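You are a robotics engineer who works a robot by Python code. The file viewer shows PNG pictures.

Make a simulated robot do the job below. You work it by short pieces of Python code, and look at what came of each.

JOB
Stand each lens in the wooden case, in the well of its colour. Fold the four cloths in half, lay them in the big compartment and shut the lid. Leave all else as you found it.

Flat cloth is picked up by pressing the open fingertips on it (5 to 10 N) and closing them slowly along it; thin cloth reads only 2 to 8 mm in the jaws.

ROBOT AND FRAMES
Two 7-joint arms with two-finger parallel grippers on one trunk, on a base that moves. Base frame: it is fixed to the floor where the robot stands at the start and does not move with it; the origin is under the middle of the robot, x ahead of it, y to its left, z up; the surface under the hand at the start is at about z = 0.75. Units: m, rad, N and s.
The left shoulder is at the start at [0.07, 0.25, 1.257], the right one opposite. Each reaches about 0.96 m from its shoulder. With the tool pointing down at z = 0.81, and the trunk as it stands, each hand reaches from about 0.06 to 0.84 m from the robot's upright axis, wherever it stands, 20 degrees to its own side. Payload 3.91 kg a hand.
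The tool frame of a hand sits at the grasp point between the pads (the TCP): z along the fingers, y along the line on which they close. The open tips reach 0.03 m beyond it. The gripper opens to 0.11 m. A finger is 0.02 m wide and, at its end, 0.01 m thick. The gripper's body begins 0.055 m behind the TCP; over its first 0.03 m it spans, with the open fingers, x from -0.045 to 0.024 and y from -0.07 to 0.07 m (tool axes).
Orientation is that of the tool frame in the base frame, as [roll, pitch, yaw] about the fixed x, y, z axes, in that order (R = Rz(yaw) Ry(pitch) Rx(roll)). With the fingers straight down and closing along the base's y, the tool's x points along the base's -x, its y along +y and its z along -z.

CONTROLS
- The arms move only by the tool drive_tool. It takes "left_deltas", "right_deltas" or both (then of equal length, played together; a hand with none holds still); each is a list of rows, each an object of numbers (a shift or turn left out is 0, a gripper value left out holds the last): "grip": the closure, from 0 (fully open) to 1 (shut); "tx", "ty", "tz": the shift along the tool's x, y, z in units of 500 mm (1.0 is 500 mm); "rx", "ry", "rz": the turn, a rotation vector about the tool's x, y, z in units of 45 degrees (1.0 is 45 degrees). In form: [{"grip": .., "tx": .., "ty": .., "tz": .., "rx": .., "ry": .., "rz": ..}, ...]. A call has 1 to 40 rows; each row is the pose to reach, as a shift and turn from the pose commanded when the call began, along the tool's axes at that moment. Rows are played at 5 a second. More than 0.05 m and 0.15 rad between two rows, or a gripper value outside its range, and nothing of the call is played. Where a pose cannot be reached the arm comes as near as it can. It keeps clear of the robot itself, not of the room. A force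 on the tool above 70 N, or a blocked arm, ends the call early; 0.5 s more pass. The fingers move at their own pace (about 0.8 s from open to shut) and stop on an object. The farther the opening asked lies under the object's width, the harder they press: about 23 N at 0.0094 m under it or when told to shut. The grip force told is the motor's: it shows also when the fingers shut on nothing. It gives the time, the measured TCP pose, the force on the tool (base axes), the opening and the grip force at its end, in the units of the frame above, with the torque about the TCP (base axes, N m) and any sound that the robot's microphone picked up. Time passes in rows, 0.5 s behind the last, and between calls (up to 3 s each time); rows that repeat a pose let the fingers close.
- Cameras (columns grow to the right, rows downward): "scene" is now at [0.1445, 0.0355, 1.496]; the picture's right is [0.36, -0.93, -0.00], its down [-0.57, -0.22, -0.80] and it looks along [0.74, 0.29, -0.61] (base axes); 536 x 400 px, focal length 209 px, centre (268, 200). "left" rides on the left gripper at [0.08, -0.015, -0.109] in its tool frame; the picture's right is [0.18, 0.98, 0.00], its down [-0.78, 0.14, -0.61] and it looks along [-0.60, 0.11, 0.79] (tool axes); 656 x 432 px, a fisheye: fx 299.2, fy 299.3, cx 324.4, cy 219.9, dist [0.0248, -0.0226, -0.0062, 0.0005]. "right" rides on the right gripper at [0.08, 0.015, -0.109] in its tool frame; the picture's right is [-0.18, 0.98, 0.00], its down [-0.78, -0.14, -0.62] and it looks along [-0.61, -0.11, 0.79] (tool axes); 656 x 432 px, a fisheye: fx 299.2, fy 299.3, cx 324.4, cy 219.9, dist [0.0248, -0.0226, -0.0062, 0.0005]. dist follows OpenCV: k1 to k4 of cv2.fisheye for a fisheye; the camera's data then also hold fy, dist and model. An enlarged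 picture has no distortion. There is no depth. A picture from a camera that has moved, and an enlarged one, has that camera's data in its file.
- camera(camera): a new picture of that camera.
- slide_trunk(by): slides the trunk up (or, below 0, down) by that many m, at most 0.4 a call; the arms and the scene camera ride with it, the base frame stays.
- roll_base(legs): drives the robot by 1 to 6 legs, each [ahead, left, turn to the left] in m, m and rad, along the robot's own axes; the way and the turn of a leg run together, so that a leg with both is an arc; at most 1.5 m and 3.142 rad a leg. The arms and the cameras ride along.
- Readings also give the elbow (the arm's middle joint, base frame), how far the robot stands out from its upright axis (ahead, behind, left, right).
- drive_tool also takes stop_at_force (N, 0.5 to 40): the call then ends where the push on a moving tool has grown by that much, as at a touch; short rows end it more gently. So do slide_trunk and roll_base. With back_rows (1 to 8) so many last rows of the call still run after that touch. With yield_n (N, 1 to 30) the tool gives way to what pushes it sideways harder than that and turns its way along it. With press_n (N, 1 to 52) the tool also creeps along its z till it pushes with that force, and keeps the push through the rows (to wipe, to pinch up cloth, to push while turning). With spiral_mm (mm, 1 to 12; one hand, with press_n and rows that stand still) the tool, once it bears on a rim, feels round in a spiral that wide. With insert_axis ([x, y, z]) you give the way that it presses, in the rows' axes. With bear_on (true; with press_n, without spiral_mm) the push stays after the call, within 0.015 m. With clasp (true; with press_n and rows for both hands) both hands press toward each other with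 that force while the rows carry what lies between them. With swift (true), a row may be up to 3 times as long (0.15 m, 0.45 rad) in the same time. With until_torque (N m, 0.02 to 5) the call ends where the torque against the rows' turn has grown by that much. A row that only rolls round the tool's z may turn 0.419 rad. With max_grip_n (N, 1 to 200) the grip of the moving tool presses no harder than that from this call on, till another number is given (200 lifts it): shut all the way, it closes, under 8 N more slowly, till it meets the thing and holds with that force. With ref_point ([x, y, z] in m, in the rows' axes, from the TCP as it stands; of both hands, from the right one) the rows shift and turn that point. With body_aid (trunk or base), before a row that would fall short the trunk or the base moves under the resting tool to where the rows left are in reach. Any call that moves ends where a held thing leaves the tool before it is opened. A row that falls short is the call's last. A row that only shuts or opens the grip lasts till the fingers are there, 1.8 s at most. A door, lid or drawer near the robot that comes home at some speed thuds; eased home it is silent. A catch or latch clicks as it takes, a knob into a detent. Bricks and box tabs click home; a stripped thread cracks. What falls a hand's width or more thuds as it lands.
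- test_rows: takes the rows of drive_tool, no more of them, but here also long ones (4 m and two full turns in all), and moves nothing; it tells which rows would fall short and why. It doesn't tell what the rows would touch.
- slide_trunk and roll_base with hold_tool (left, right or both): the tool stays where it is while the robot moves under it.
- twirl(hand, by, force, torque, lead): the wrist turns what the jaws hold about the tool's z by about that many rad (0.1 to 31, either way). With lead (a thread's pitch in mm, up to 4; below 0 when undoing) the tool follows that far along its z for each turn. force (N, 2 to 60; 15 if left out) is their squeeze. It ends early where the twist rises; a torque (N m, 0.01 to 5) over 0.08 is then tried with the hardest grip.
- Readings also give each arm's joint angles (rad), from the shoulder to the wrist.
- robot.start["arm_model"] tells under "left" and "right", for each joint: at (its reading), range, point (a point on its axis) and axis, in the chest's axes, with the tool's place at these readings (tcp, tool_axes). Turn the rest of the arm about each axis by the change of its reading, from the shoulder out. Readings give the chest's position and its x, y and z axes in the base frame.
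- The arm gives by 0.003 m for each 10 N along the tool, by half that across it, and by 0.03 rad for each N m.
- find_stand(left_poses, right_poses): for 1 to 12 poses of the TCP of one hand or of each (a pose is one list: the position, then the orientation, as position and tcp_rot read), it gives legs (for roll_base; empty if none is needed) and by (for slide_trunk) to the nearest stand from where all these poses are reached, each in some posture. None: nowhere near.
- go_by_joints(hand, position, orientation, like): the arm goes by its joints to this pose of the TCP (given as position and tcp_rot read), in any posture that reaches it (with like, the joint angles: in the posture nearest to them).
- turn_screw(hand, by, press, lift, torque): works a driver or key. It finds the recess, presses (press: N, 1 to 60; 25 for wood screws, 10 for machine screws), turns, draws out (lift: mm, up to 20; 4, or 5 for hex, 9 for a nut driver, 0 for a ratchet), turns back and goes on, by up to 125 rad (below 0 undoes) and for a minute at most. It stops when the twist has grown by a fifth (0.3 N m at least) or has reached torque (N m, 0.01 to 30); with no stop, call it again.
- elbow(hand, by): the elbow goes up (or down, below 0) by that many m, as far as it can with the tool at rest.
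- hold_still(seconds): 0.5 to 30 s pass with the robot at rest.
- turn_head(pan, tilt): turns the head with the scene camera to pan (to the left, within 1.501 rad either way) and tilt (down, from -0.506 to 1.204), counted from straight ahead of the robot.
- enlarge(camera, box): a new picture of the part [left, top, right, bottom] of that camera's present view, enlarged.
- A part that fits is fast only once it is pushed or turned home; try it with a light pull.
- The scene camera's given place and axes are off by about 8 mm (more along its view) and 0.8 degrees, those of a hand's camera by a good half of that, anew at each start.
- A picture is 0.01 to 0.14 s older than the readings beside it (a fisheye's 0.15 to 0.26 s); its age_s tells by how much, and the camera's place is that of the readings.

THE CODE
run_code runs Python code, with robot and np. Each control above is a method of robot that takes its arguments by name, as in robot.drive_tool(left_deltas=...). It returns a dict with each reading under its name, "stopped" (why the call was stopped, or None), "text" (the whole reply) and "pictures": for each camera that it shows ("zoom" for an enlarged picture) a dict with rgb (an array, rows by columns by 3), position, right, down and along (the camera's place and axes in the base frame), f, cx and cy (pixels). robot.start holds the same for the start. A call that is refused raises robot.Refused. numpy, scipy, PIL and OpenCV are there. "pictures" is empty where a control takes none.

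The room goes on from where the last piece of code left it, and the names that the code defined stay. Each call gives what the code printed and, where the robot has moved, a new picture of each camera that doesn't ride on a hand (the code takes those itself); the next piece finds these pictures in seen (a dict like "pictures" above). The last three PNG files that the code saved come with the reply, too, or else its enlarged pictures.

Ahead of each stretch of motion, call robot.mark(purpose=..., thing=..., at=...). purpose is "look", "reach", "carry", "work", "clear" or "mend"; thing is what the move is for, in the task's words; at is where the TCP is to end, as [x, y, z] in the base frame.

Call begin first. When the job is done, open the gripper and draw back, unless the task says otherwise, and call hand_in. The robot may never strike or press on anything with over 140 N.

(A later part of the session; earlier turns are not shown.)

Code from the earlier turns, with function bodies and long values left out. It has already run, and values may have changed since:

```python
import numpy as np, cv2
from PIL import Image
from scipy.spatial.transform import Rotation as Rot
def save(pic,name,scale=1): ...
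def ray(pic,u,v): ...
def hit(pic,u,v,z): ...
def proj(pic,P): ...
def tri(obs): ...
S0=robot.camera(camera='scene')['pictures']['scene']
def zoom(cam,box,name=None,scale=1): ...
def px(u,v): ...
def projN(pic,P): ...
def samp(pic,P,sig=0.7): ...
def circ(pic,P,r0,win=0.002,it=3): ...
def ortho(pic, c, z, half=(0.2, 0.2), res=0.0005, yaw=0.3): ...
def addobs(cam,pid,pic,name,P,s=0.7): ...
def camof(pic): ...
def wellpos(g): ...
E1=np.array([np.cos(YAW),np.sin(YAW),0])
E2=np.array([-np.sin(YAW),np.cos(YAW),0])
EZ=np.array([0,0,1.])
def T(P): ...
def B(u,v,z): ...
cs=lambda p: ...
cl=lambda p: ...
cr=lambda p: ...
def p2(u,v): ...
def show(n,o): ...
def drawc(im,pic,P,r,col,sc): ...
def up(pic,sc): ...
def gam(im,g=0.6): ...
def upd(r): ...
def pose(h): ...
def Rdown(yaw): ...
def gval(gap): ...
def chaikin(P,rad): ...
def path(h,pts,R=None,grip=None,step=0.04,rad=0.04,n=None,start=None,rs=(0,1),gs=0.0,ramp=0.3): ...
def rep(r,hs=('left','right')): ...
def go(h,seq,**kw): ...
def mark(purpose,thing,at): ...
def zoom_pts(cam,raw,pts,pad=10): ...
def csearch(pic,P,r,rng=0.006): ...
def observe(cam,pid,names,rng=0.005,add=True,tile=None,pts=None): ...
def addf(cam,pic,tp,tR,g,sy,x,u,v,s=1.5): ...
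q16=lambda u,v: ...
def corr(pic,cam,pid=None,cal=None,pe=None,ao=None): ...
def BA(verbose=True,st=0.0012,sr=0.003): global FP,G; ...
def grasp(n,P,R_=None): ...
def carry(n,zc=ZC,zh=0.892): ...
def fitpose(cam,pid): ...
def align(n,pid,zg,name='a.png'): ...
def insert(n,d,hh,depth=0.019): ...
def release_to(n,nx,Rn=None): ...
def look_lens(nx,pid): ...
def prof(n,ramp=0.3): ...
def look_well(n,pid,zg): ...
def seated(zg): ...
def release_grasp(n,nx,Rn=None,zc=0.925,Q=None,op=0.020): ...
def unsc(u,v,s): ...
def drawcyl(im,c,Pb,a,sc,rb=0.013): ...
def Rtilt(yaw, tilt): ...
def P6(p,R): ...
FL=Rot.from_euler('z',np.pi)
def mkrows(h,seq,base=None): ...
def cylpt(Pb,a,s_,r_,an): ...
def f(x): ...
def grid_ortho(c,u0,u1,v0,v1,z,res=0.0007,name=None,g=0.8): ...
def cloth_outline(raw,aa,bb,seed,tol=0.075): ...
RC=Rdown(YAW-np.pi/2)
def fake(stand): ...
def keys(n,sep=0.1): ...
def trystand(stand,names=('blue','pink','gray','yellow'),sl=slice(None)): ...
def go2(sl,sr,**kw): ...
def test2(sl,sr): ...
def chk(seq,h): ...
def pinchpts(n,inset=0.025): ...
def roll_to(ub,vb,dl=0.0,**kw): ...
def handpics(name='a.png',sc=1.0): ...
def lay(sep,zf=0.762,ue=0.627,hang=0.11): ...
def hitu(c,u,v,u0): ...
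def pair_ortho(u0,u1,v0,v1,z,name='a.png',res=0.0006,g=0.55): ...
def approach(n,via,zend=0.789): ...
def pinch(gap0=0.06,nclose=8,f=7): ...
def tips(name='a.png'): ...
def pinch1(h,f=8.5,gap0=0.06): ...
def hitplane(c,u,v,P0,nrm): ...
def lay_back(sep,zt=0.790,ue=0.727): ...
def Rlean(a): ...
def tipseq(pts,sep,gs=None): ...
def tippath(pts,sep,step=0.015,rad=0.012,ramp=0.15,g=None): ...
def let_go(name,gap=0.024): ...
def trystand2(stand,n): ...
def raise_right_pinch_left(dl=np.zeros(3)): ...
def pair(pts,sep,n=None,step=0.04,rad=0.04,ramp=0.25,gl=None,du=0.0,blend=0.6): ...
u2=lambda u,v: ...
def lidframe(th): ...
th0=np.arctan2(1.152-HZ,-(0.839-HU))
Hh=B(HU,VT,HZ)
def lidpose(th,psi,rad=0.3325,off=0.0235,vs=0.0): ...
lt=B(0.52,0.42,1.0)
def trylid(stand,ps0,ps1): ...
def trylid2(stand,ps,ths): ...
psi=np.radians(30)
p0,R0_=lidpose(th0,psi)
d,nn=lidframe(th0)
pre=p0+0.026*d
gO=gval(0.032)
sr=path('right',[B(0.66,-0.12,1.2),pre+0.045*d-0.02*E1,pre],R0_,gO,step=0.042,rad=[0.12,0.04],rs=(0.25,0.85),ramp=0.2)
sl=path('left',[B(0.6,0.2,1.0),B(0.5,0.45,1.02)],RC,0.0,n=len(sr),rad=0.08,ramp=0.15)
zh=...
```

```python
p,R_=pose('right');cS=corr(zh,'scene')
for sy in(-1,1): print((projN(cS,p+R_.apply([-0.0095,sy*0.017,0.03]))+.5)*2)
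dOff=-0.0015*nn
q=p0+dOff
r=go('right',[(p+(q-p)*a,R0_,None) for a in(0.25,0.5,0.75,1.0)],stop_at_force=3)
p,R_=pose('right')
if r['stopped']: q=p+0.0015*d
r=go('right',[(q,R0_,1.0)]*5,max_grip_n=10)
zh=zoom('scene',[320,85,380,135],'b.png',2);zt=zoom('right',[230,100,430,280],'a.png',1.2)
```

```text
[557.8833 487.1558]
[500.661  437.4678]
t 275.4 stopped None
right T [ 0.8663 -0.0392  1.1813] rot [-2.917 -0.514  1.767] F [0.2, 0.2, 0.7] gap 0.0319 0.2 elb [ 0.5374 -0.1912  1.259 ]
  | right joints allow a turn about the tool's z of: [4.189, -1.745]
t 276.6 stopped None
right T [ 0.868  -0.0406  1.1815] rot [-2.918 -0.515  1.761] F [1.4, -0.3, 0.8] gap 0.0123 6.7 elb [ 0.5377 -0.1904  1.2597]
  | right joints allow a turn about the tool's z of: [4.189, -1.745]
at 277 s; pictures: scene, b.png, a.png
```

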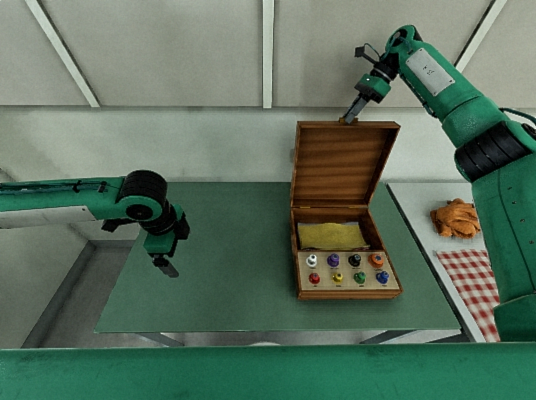

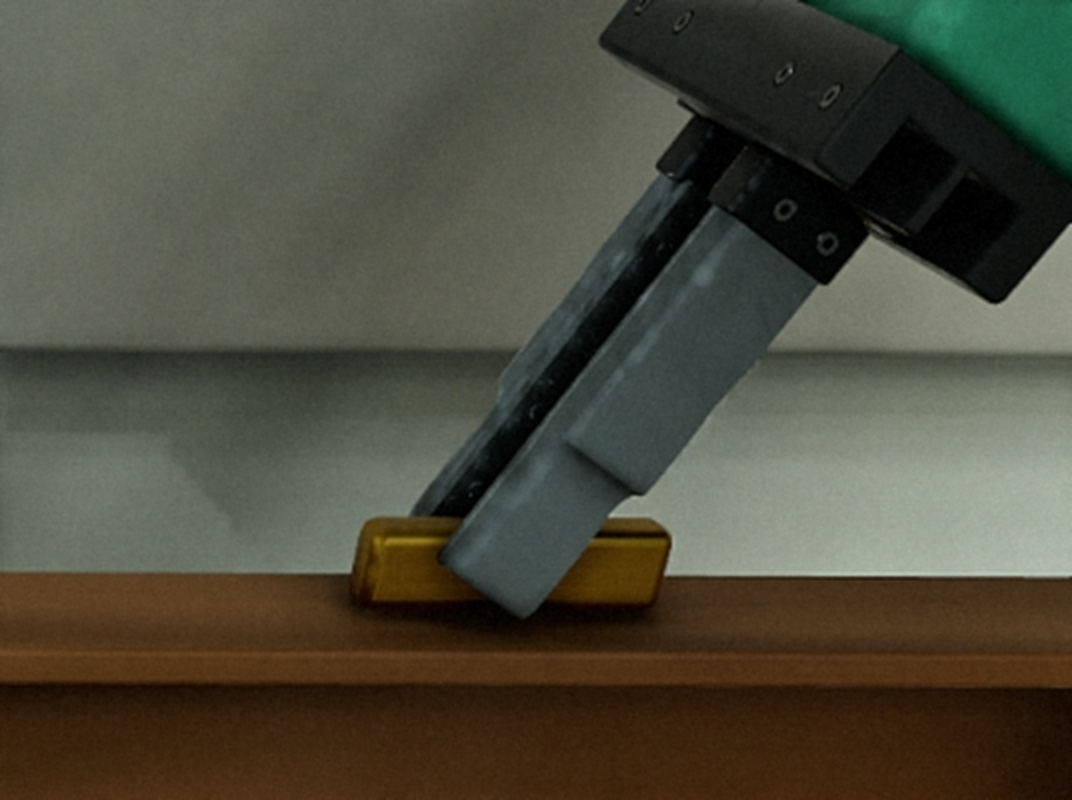

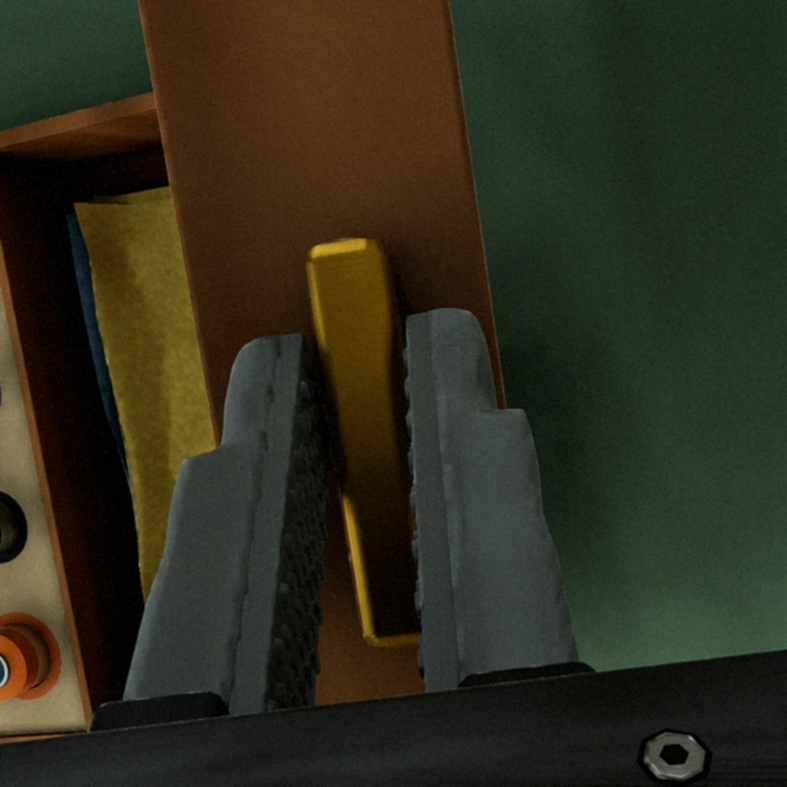

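```python
pG,RG=pose('right');Ht=Hh+dOff
def arcpose(th):
    Rr_=Rot.from_rotvec((th-th0)*E2)
    return Ht+Rr_.apply(pG-Ht),Rr_*RG
print(T(arcpose(0)[0]),T(arcpose(0)[1].apply(EZ)))
def arc(a,b,n,ramp=0.3): return [(*arcpose(np.radians(a+(b-a)*s)),None) for s in prof(n,ramp)]
mark('work','lid',arcpose(0)[0])
r=go('right',arc(np.degrees(th0),76,9));print(r['right_moment'])
zt=zoom('right',[230,100,430,280],'a.png',1.2)
```

```text
[ 0.4109 -0.0406  0.8536] [ 0.8647  0.5023 -0.0004]
t 278.7 stopped None
right T [ 0.7094 -0.0395  1.1861] rot [ 2.853 -0.509  2.014] F [1.3, 1.0, -2.6] gap 0.0121 8.8 elb [ 0.3926 -0.3526  1.2191]
  | right joints allow a turn about the tool's z of: [3.84, -2.094]
[-0.05, -0.11, 0.2]
at 279 s; pictures: scene, a.png
```

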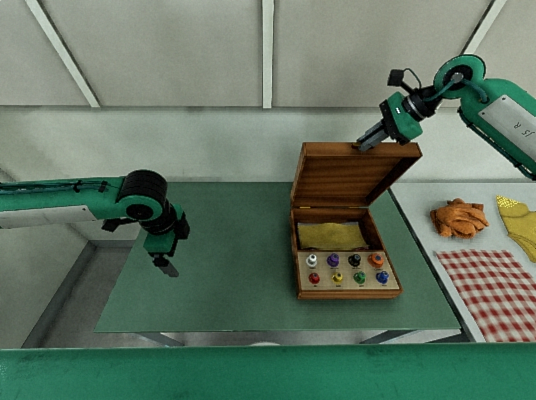

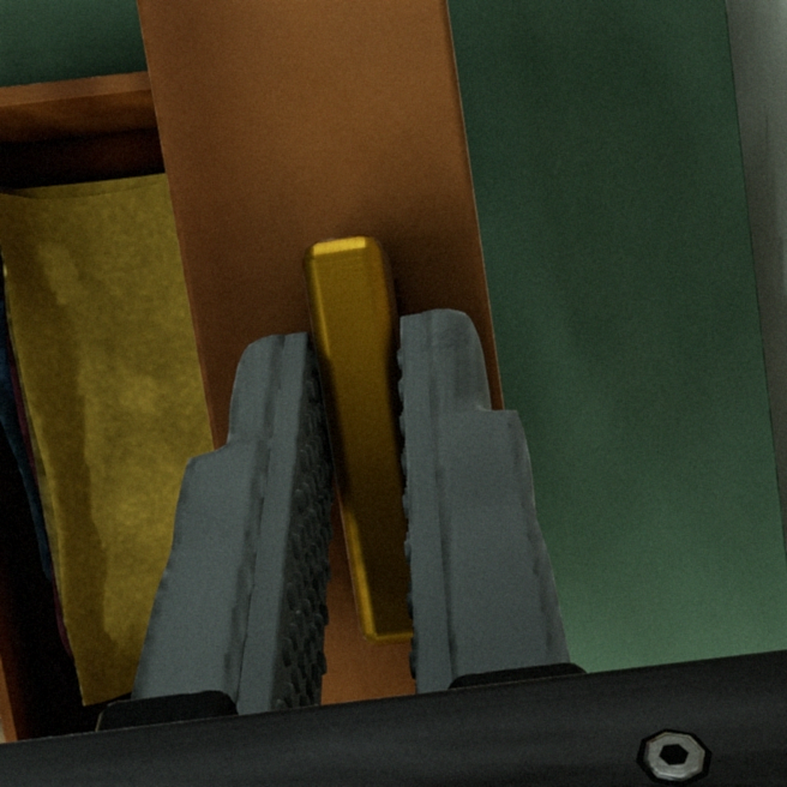

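```python
r=roll_to(0.005,0.23,0.0,hold_tool='right');print(T(arcpose(np.radians(76))[0]))
sq=arc(76,5,20,ramp=0.25)
t=robot.test_rows(right_deltas=mkrows('right',sq+[(*arcpose(np.radians(-1)),None)]))['text'];print(t,chk(sq,'right'))
zt=zoom('right',[230,100,430,280],'a.png',1.2)
```

```text
t 281.2 stopped None
left T [0.4015 0.4509 1.0174] rot [3.14  0.003 1.873] F [-0.4, -0.2, 1.1] gap 0.11 0.0 elb [0.3072 0.81   1.24  ]
right T [ 0.7098 -0.0398  1.1866] rot [ 2.854 -0.508  2.019] F [0.3, 0.0, -2.2] gap 0.0119 8.7 elb [ 0.3575 -0.3008  1.223 ]
base [0.0092 0.2343 0.    ] 0.0013826323507967198
[ 0.7101 -0.0406  1.188 ]
every row is in reach (np.float64(0.029048646326556203), 0.07973784263226551)
at 281 s; pictures: scene, a.png
```

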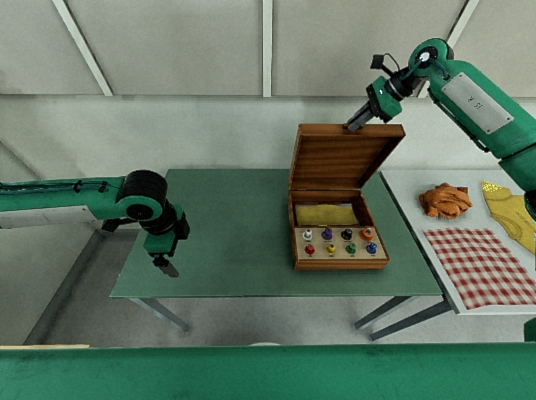

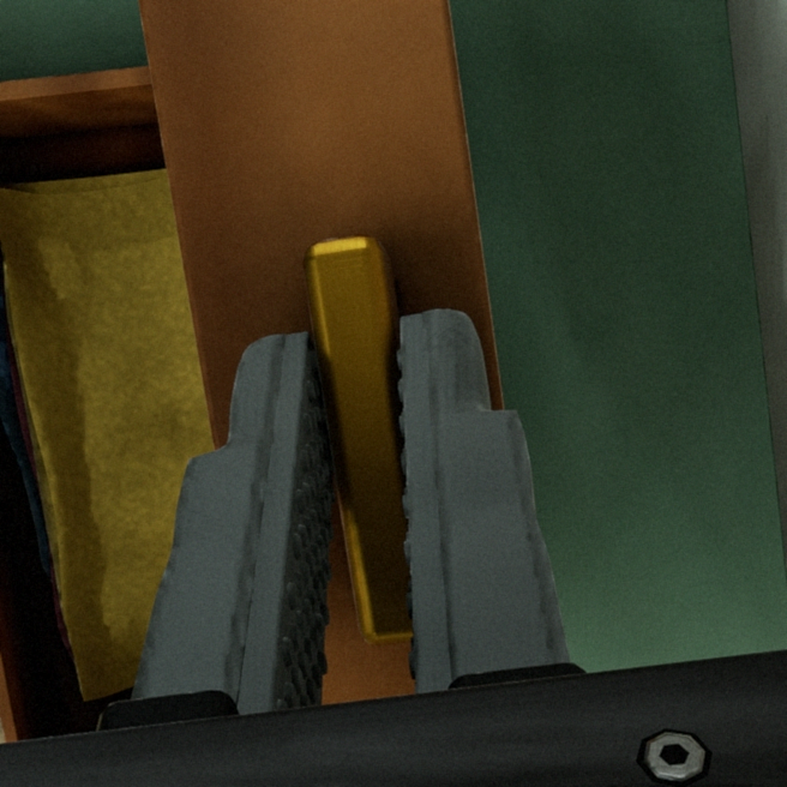

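```python
zf_=zoom('scene',[280,190,395,270],'b.png',2)
r=go('right',sq);print(r['right_moment'])
zt=zoom('right',[200,60,460,300],'a.png',1.2)
```

```text
t 286.3 stopped None
right T [ 0.4151 -0.0407  0.8847] rot [ 1.649 -0.04   2.4  ] F [0.4, 5.0, -0.2] gap 0.0121 8.8 elb [-0.0654 -0.2991  1.01  ]
  | right joints allow a turn about the tool's z of: [5.236, -1.571]
[-0.2, -0.11, 0.1]
at 286 s; pictures: scene, b.png, a.png
```

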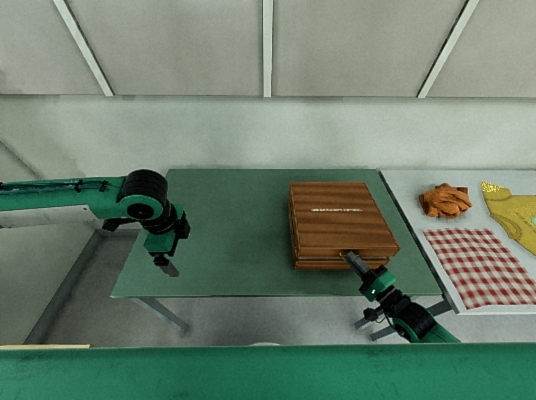

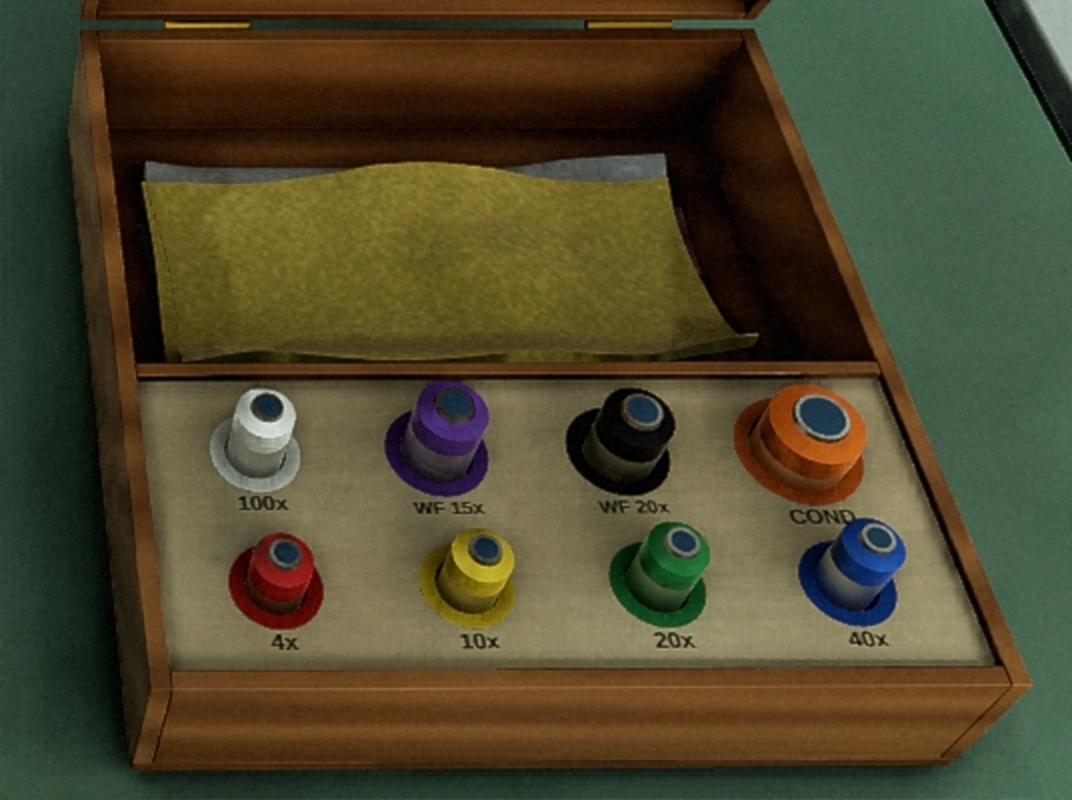

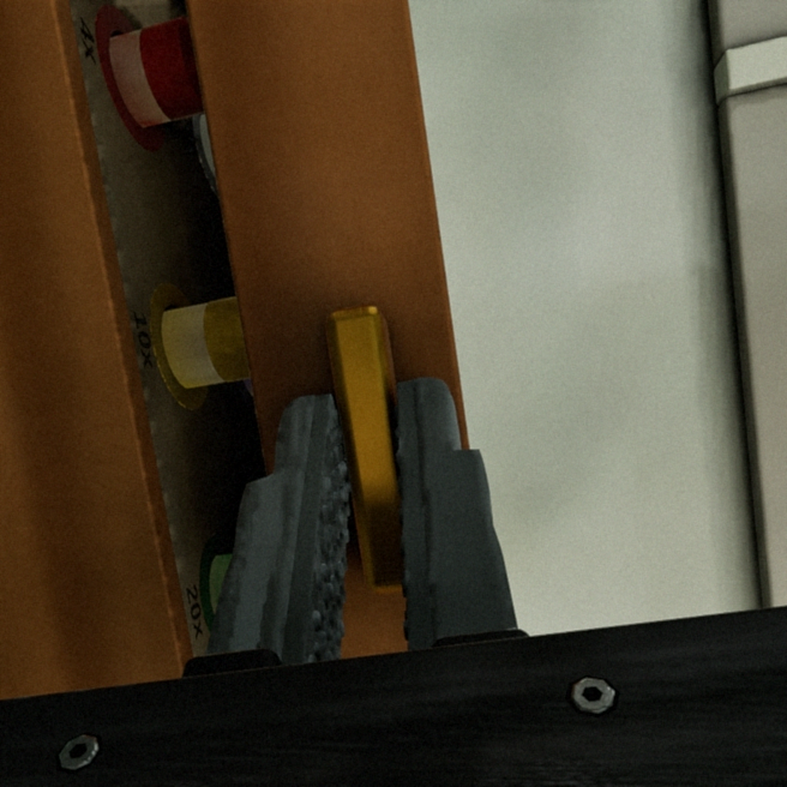

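```python
sq=[(p+0.001*E2+0.0005*E1,R_,None) for p,R_,_ in [(*arcpose(np.radians(a)),None) for a in(4,3,2,1.3,0.7,0.2,-0.3,-0.8)]]
r=go('right',sq,stop_at_force=8);print(r['right_moment'])
zt=zoom('right',[200,60,460,300],'a.png',1.2);zf_=zoom('scene',[280,220,410,290],'b.png',2)
```

```text
t 288.6 stopped stopped in row 8 (right hand): the force on the tool changed by as much as was asked; the commanded pose now lies on the row's line, as far along as the tool got
right T [ 0.4113 -0.0404  0.8561] rot [1.567 0.005 2.396] F [1.2, -3.0, 0.7] gap 0.0119 8.8 elb [-0.0451 -0.3077  1.0089]
  | right joints allow a turn about the tool's z of: [5.061, -1.571]
  | stopped in row 8 (right hand): the force on the tool changed by as much as was asked; the commanded pose now lies on the row's line, as far along as the tool got
[-0.24, -0.03, -0.05]
at 289 s; pictures: scene, a.png, b.png
```

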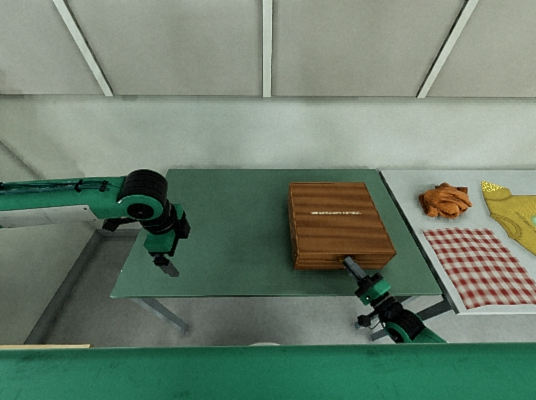

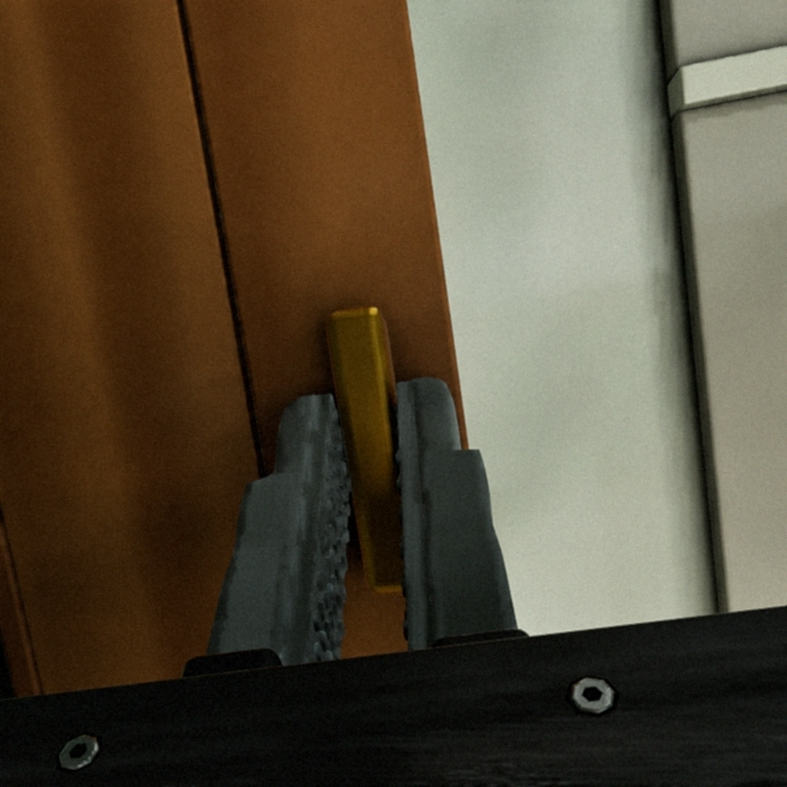

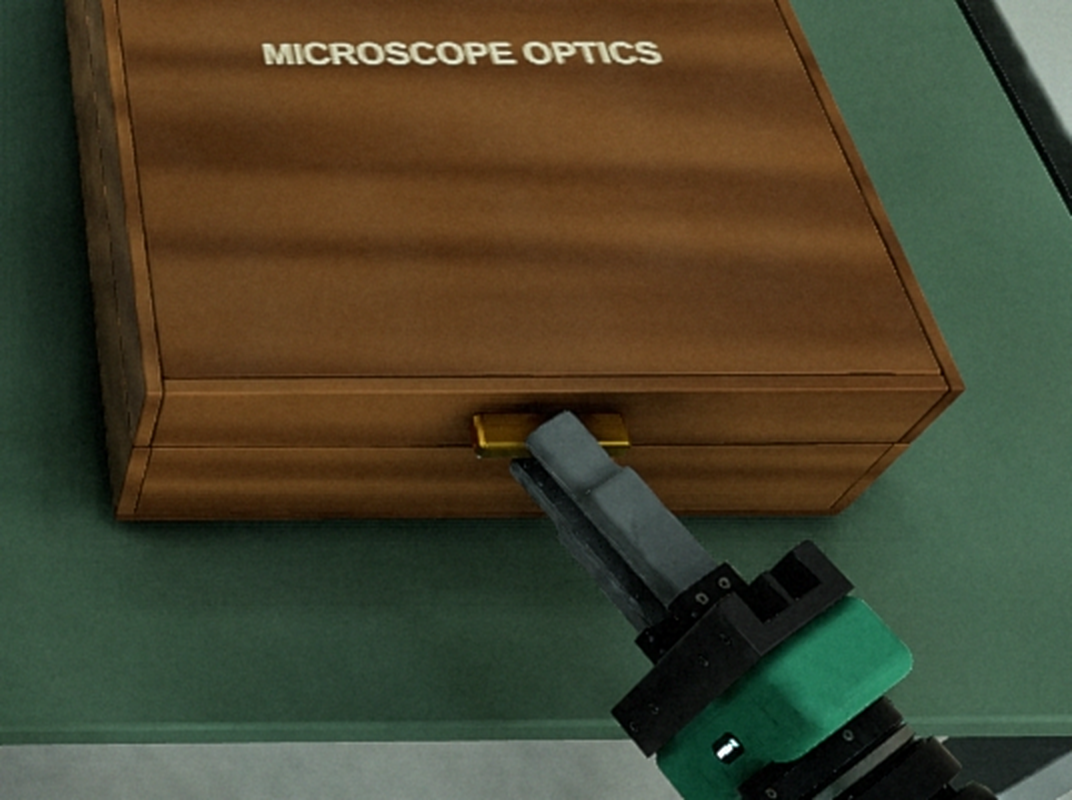

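```python
p,R_=pose('right');tz=R_.apply(EZ);q=p-0.07*tz+0.07*EZ
s2=path('right',[p-0.05*tz,q],R_,0.0,n=7,rad=0.025)
s2=[(a,b,gval(0.04) if i<2 else 0.0) for i,(a,b,c) in enumerate(s2)]
sq=[(p,R_,gval(0.04))]*2+s2
t=robot.test_rows(right_deltas=mkrows('right',sq))['text'];print(t)
if t.startswith('every'):
    mark('clear','lid',q);r=go('right',sq,max_grip_n=200)
    zf_=zoom('scene',[280,220,410,290],'b.png',2);rr=robot.camera(camera='right')['pictures']['right'];save(rr,'a.png',1.4)
    rl=robot.camera(camera='left')['pictures']['left'];save(rl,'c.png',1.4)
```

```text
every row is in reach
t 291.5 stopped None
right T [ 0.3522 -0.0743  0.9255] rot [ 1.562 -0.003  2.402] F [0.0, -0.2, 0.9] gap 0.11 0.1 elb [-0.0802 -0.3532  1.105 ]
  | right joints allow a turn about the tool's z of: [5.061, -1.571]
at 291 s; pictures: scene, b.png, a.png, c.png
```

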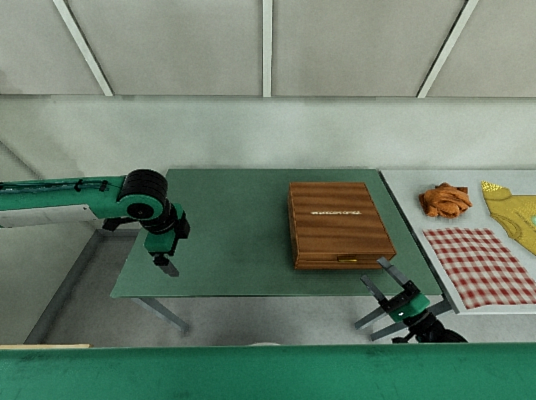

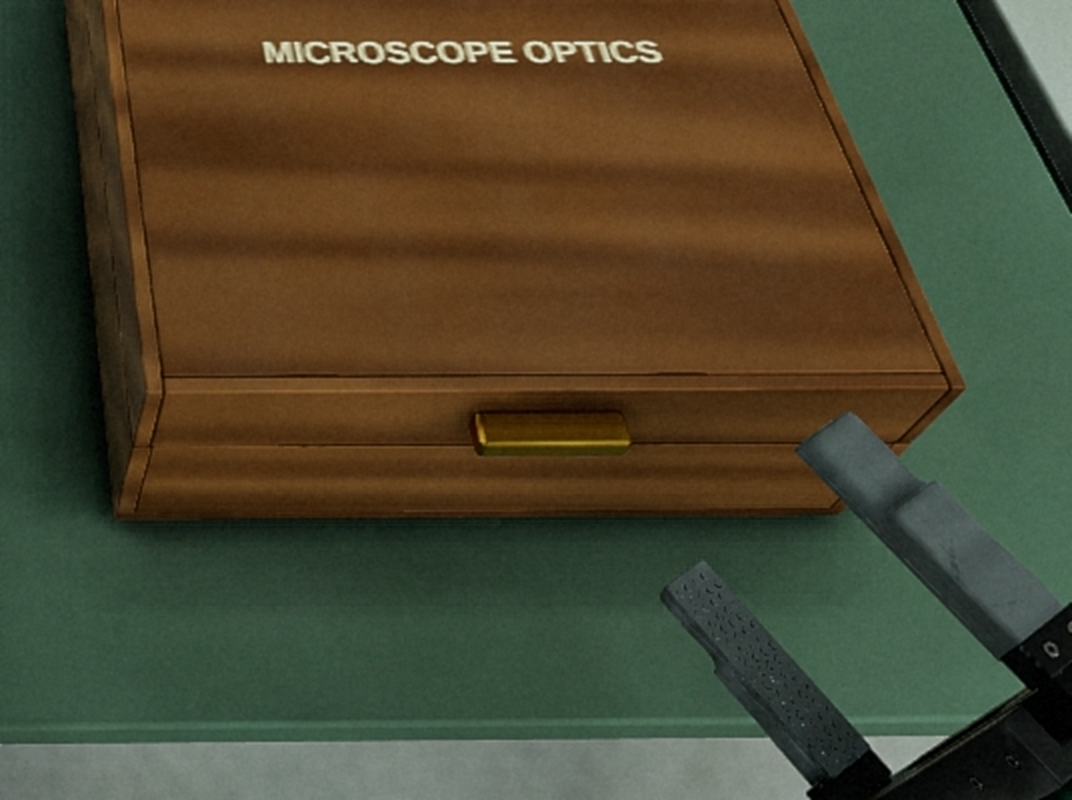

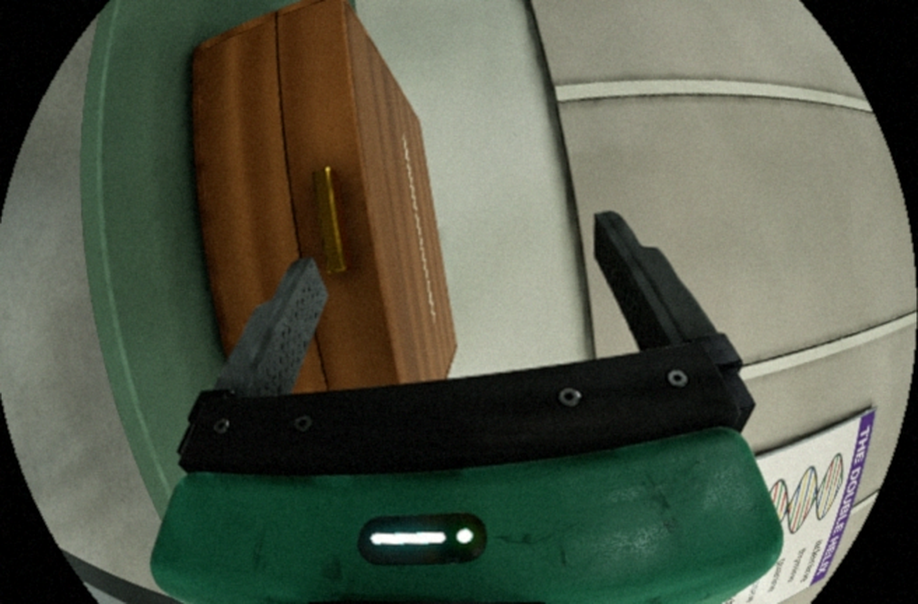

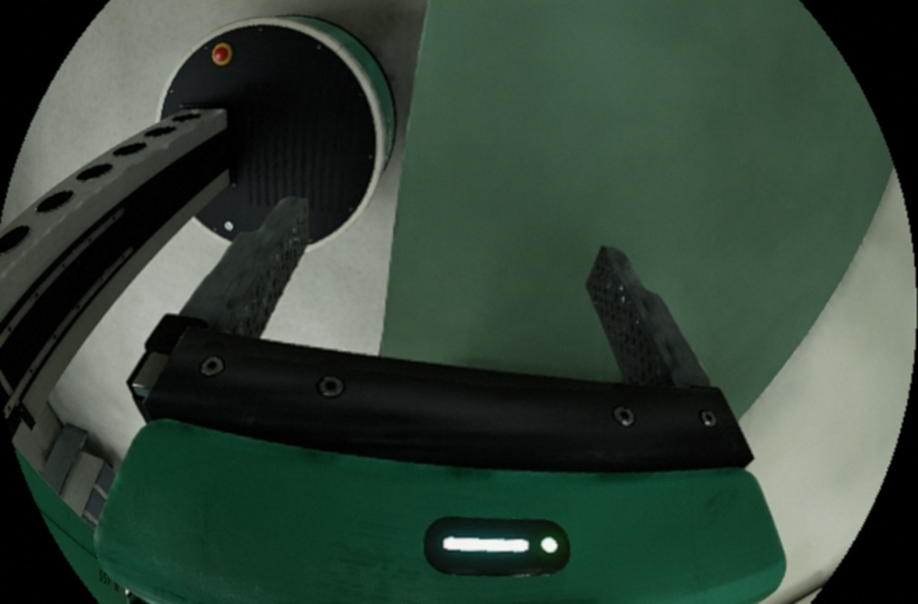

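```python
zz=zoom('right',[175,0,265,130],'a.png',1.4)
cS=corr(zf_,'scene');print('case front corners',T(hit(cS,*unsc(133,446,2),0.829)),T(hit(cS,*unsc(908,444,2),0.829)))
S1=robot.camera(camera='scene')['pictures']['scene']
r0,_,_=grid_ortho(cs(S0),0.28,1.0,-0.85,-0.3,0.755,res=0.0015);r1,_,_=grid_ortho(corr(S1,'scene'),0.28,1.0,-0.85,-0.3,0.755,res=0.0015)
Image.fromarray(np.hstack([r0,r1])).save('b.png')
```

```text
case front corners [0.4455 0.1282 0.829 ] [ 0.4439 -0.1878  0.829 ]
at 291 s; pictures: a.png, b.png
```

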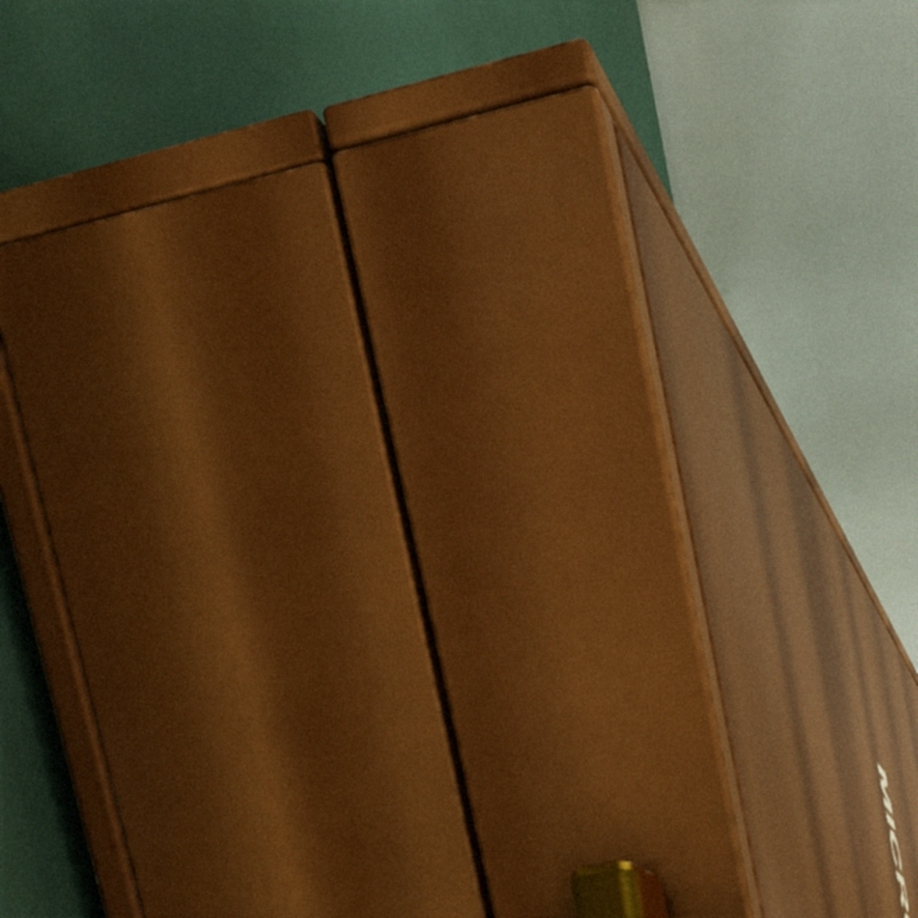

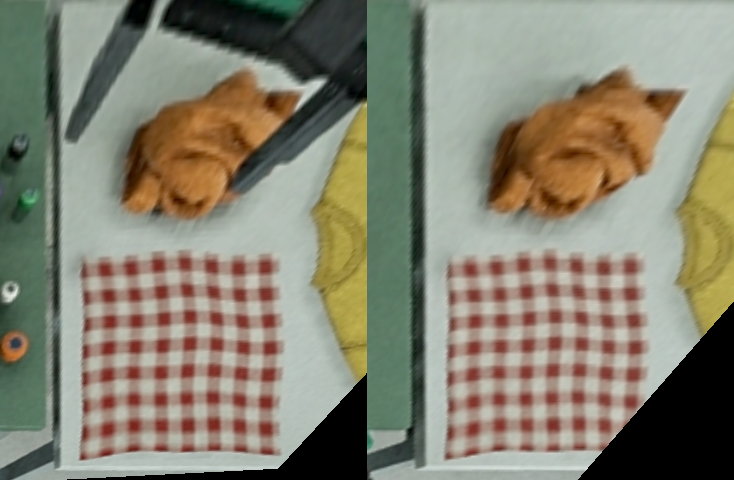

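Request:
hand_in()

```text
Handed in.
```

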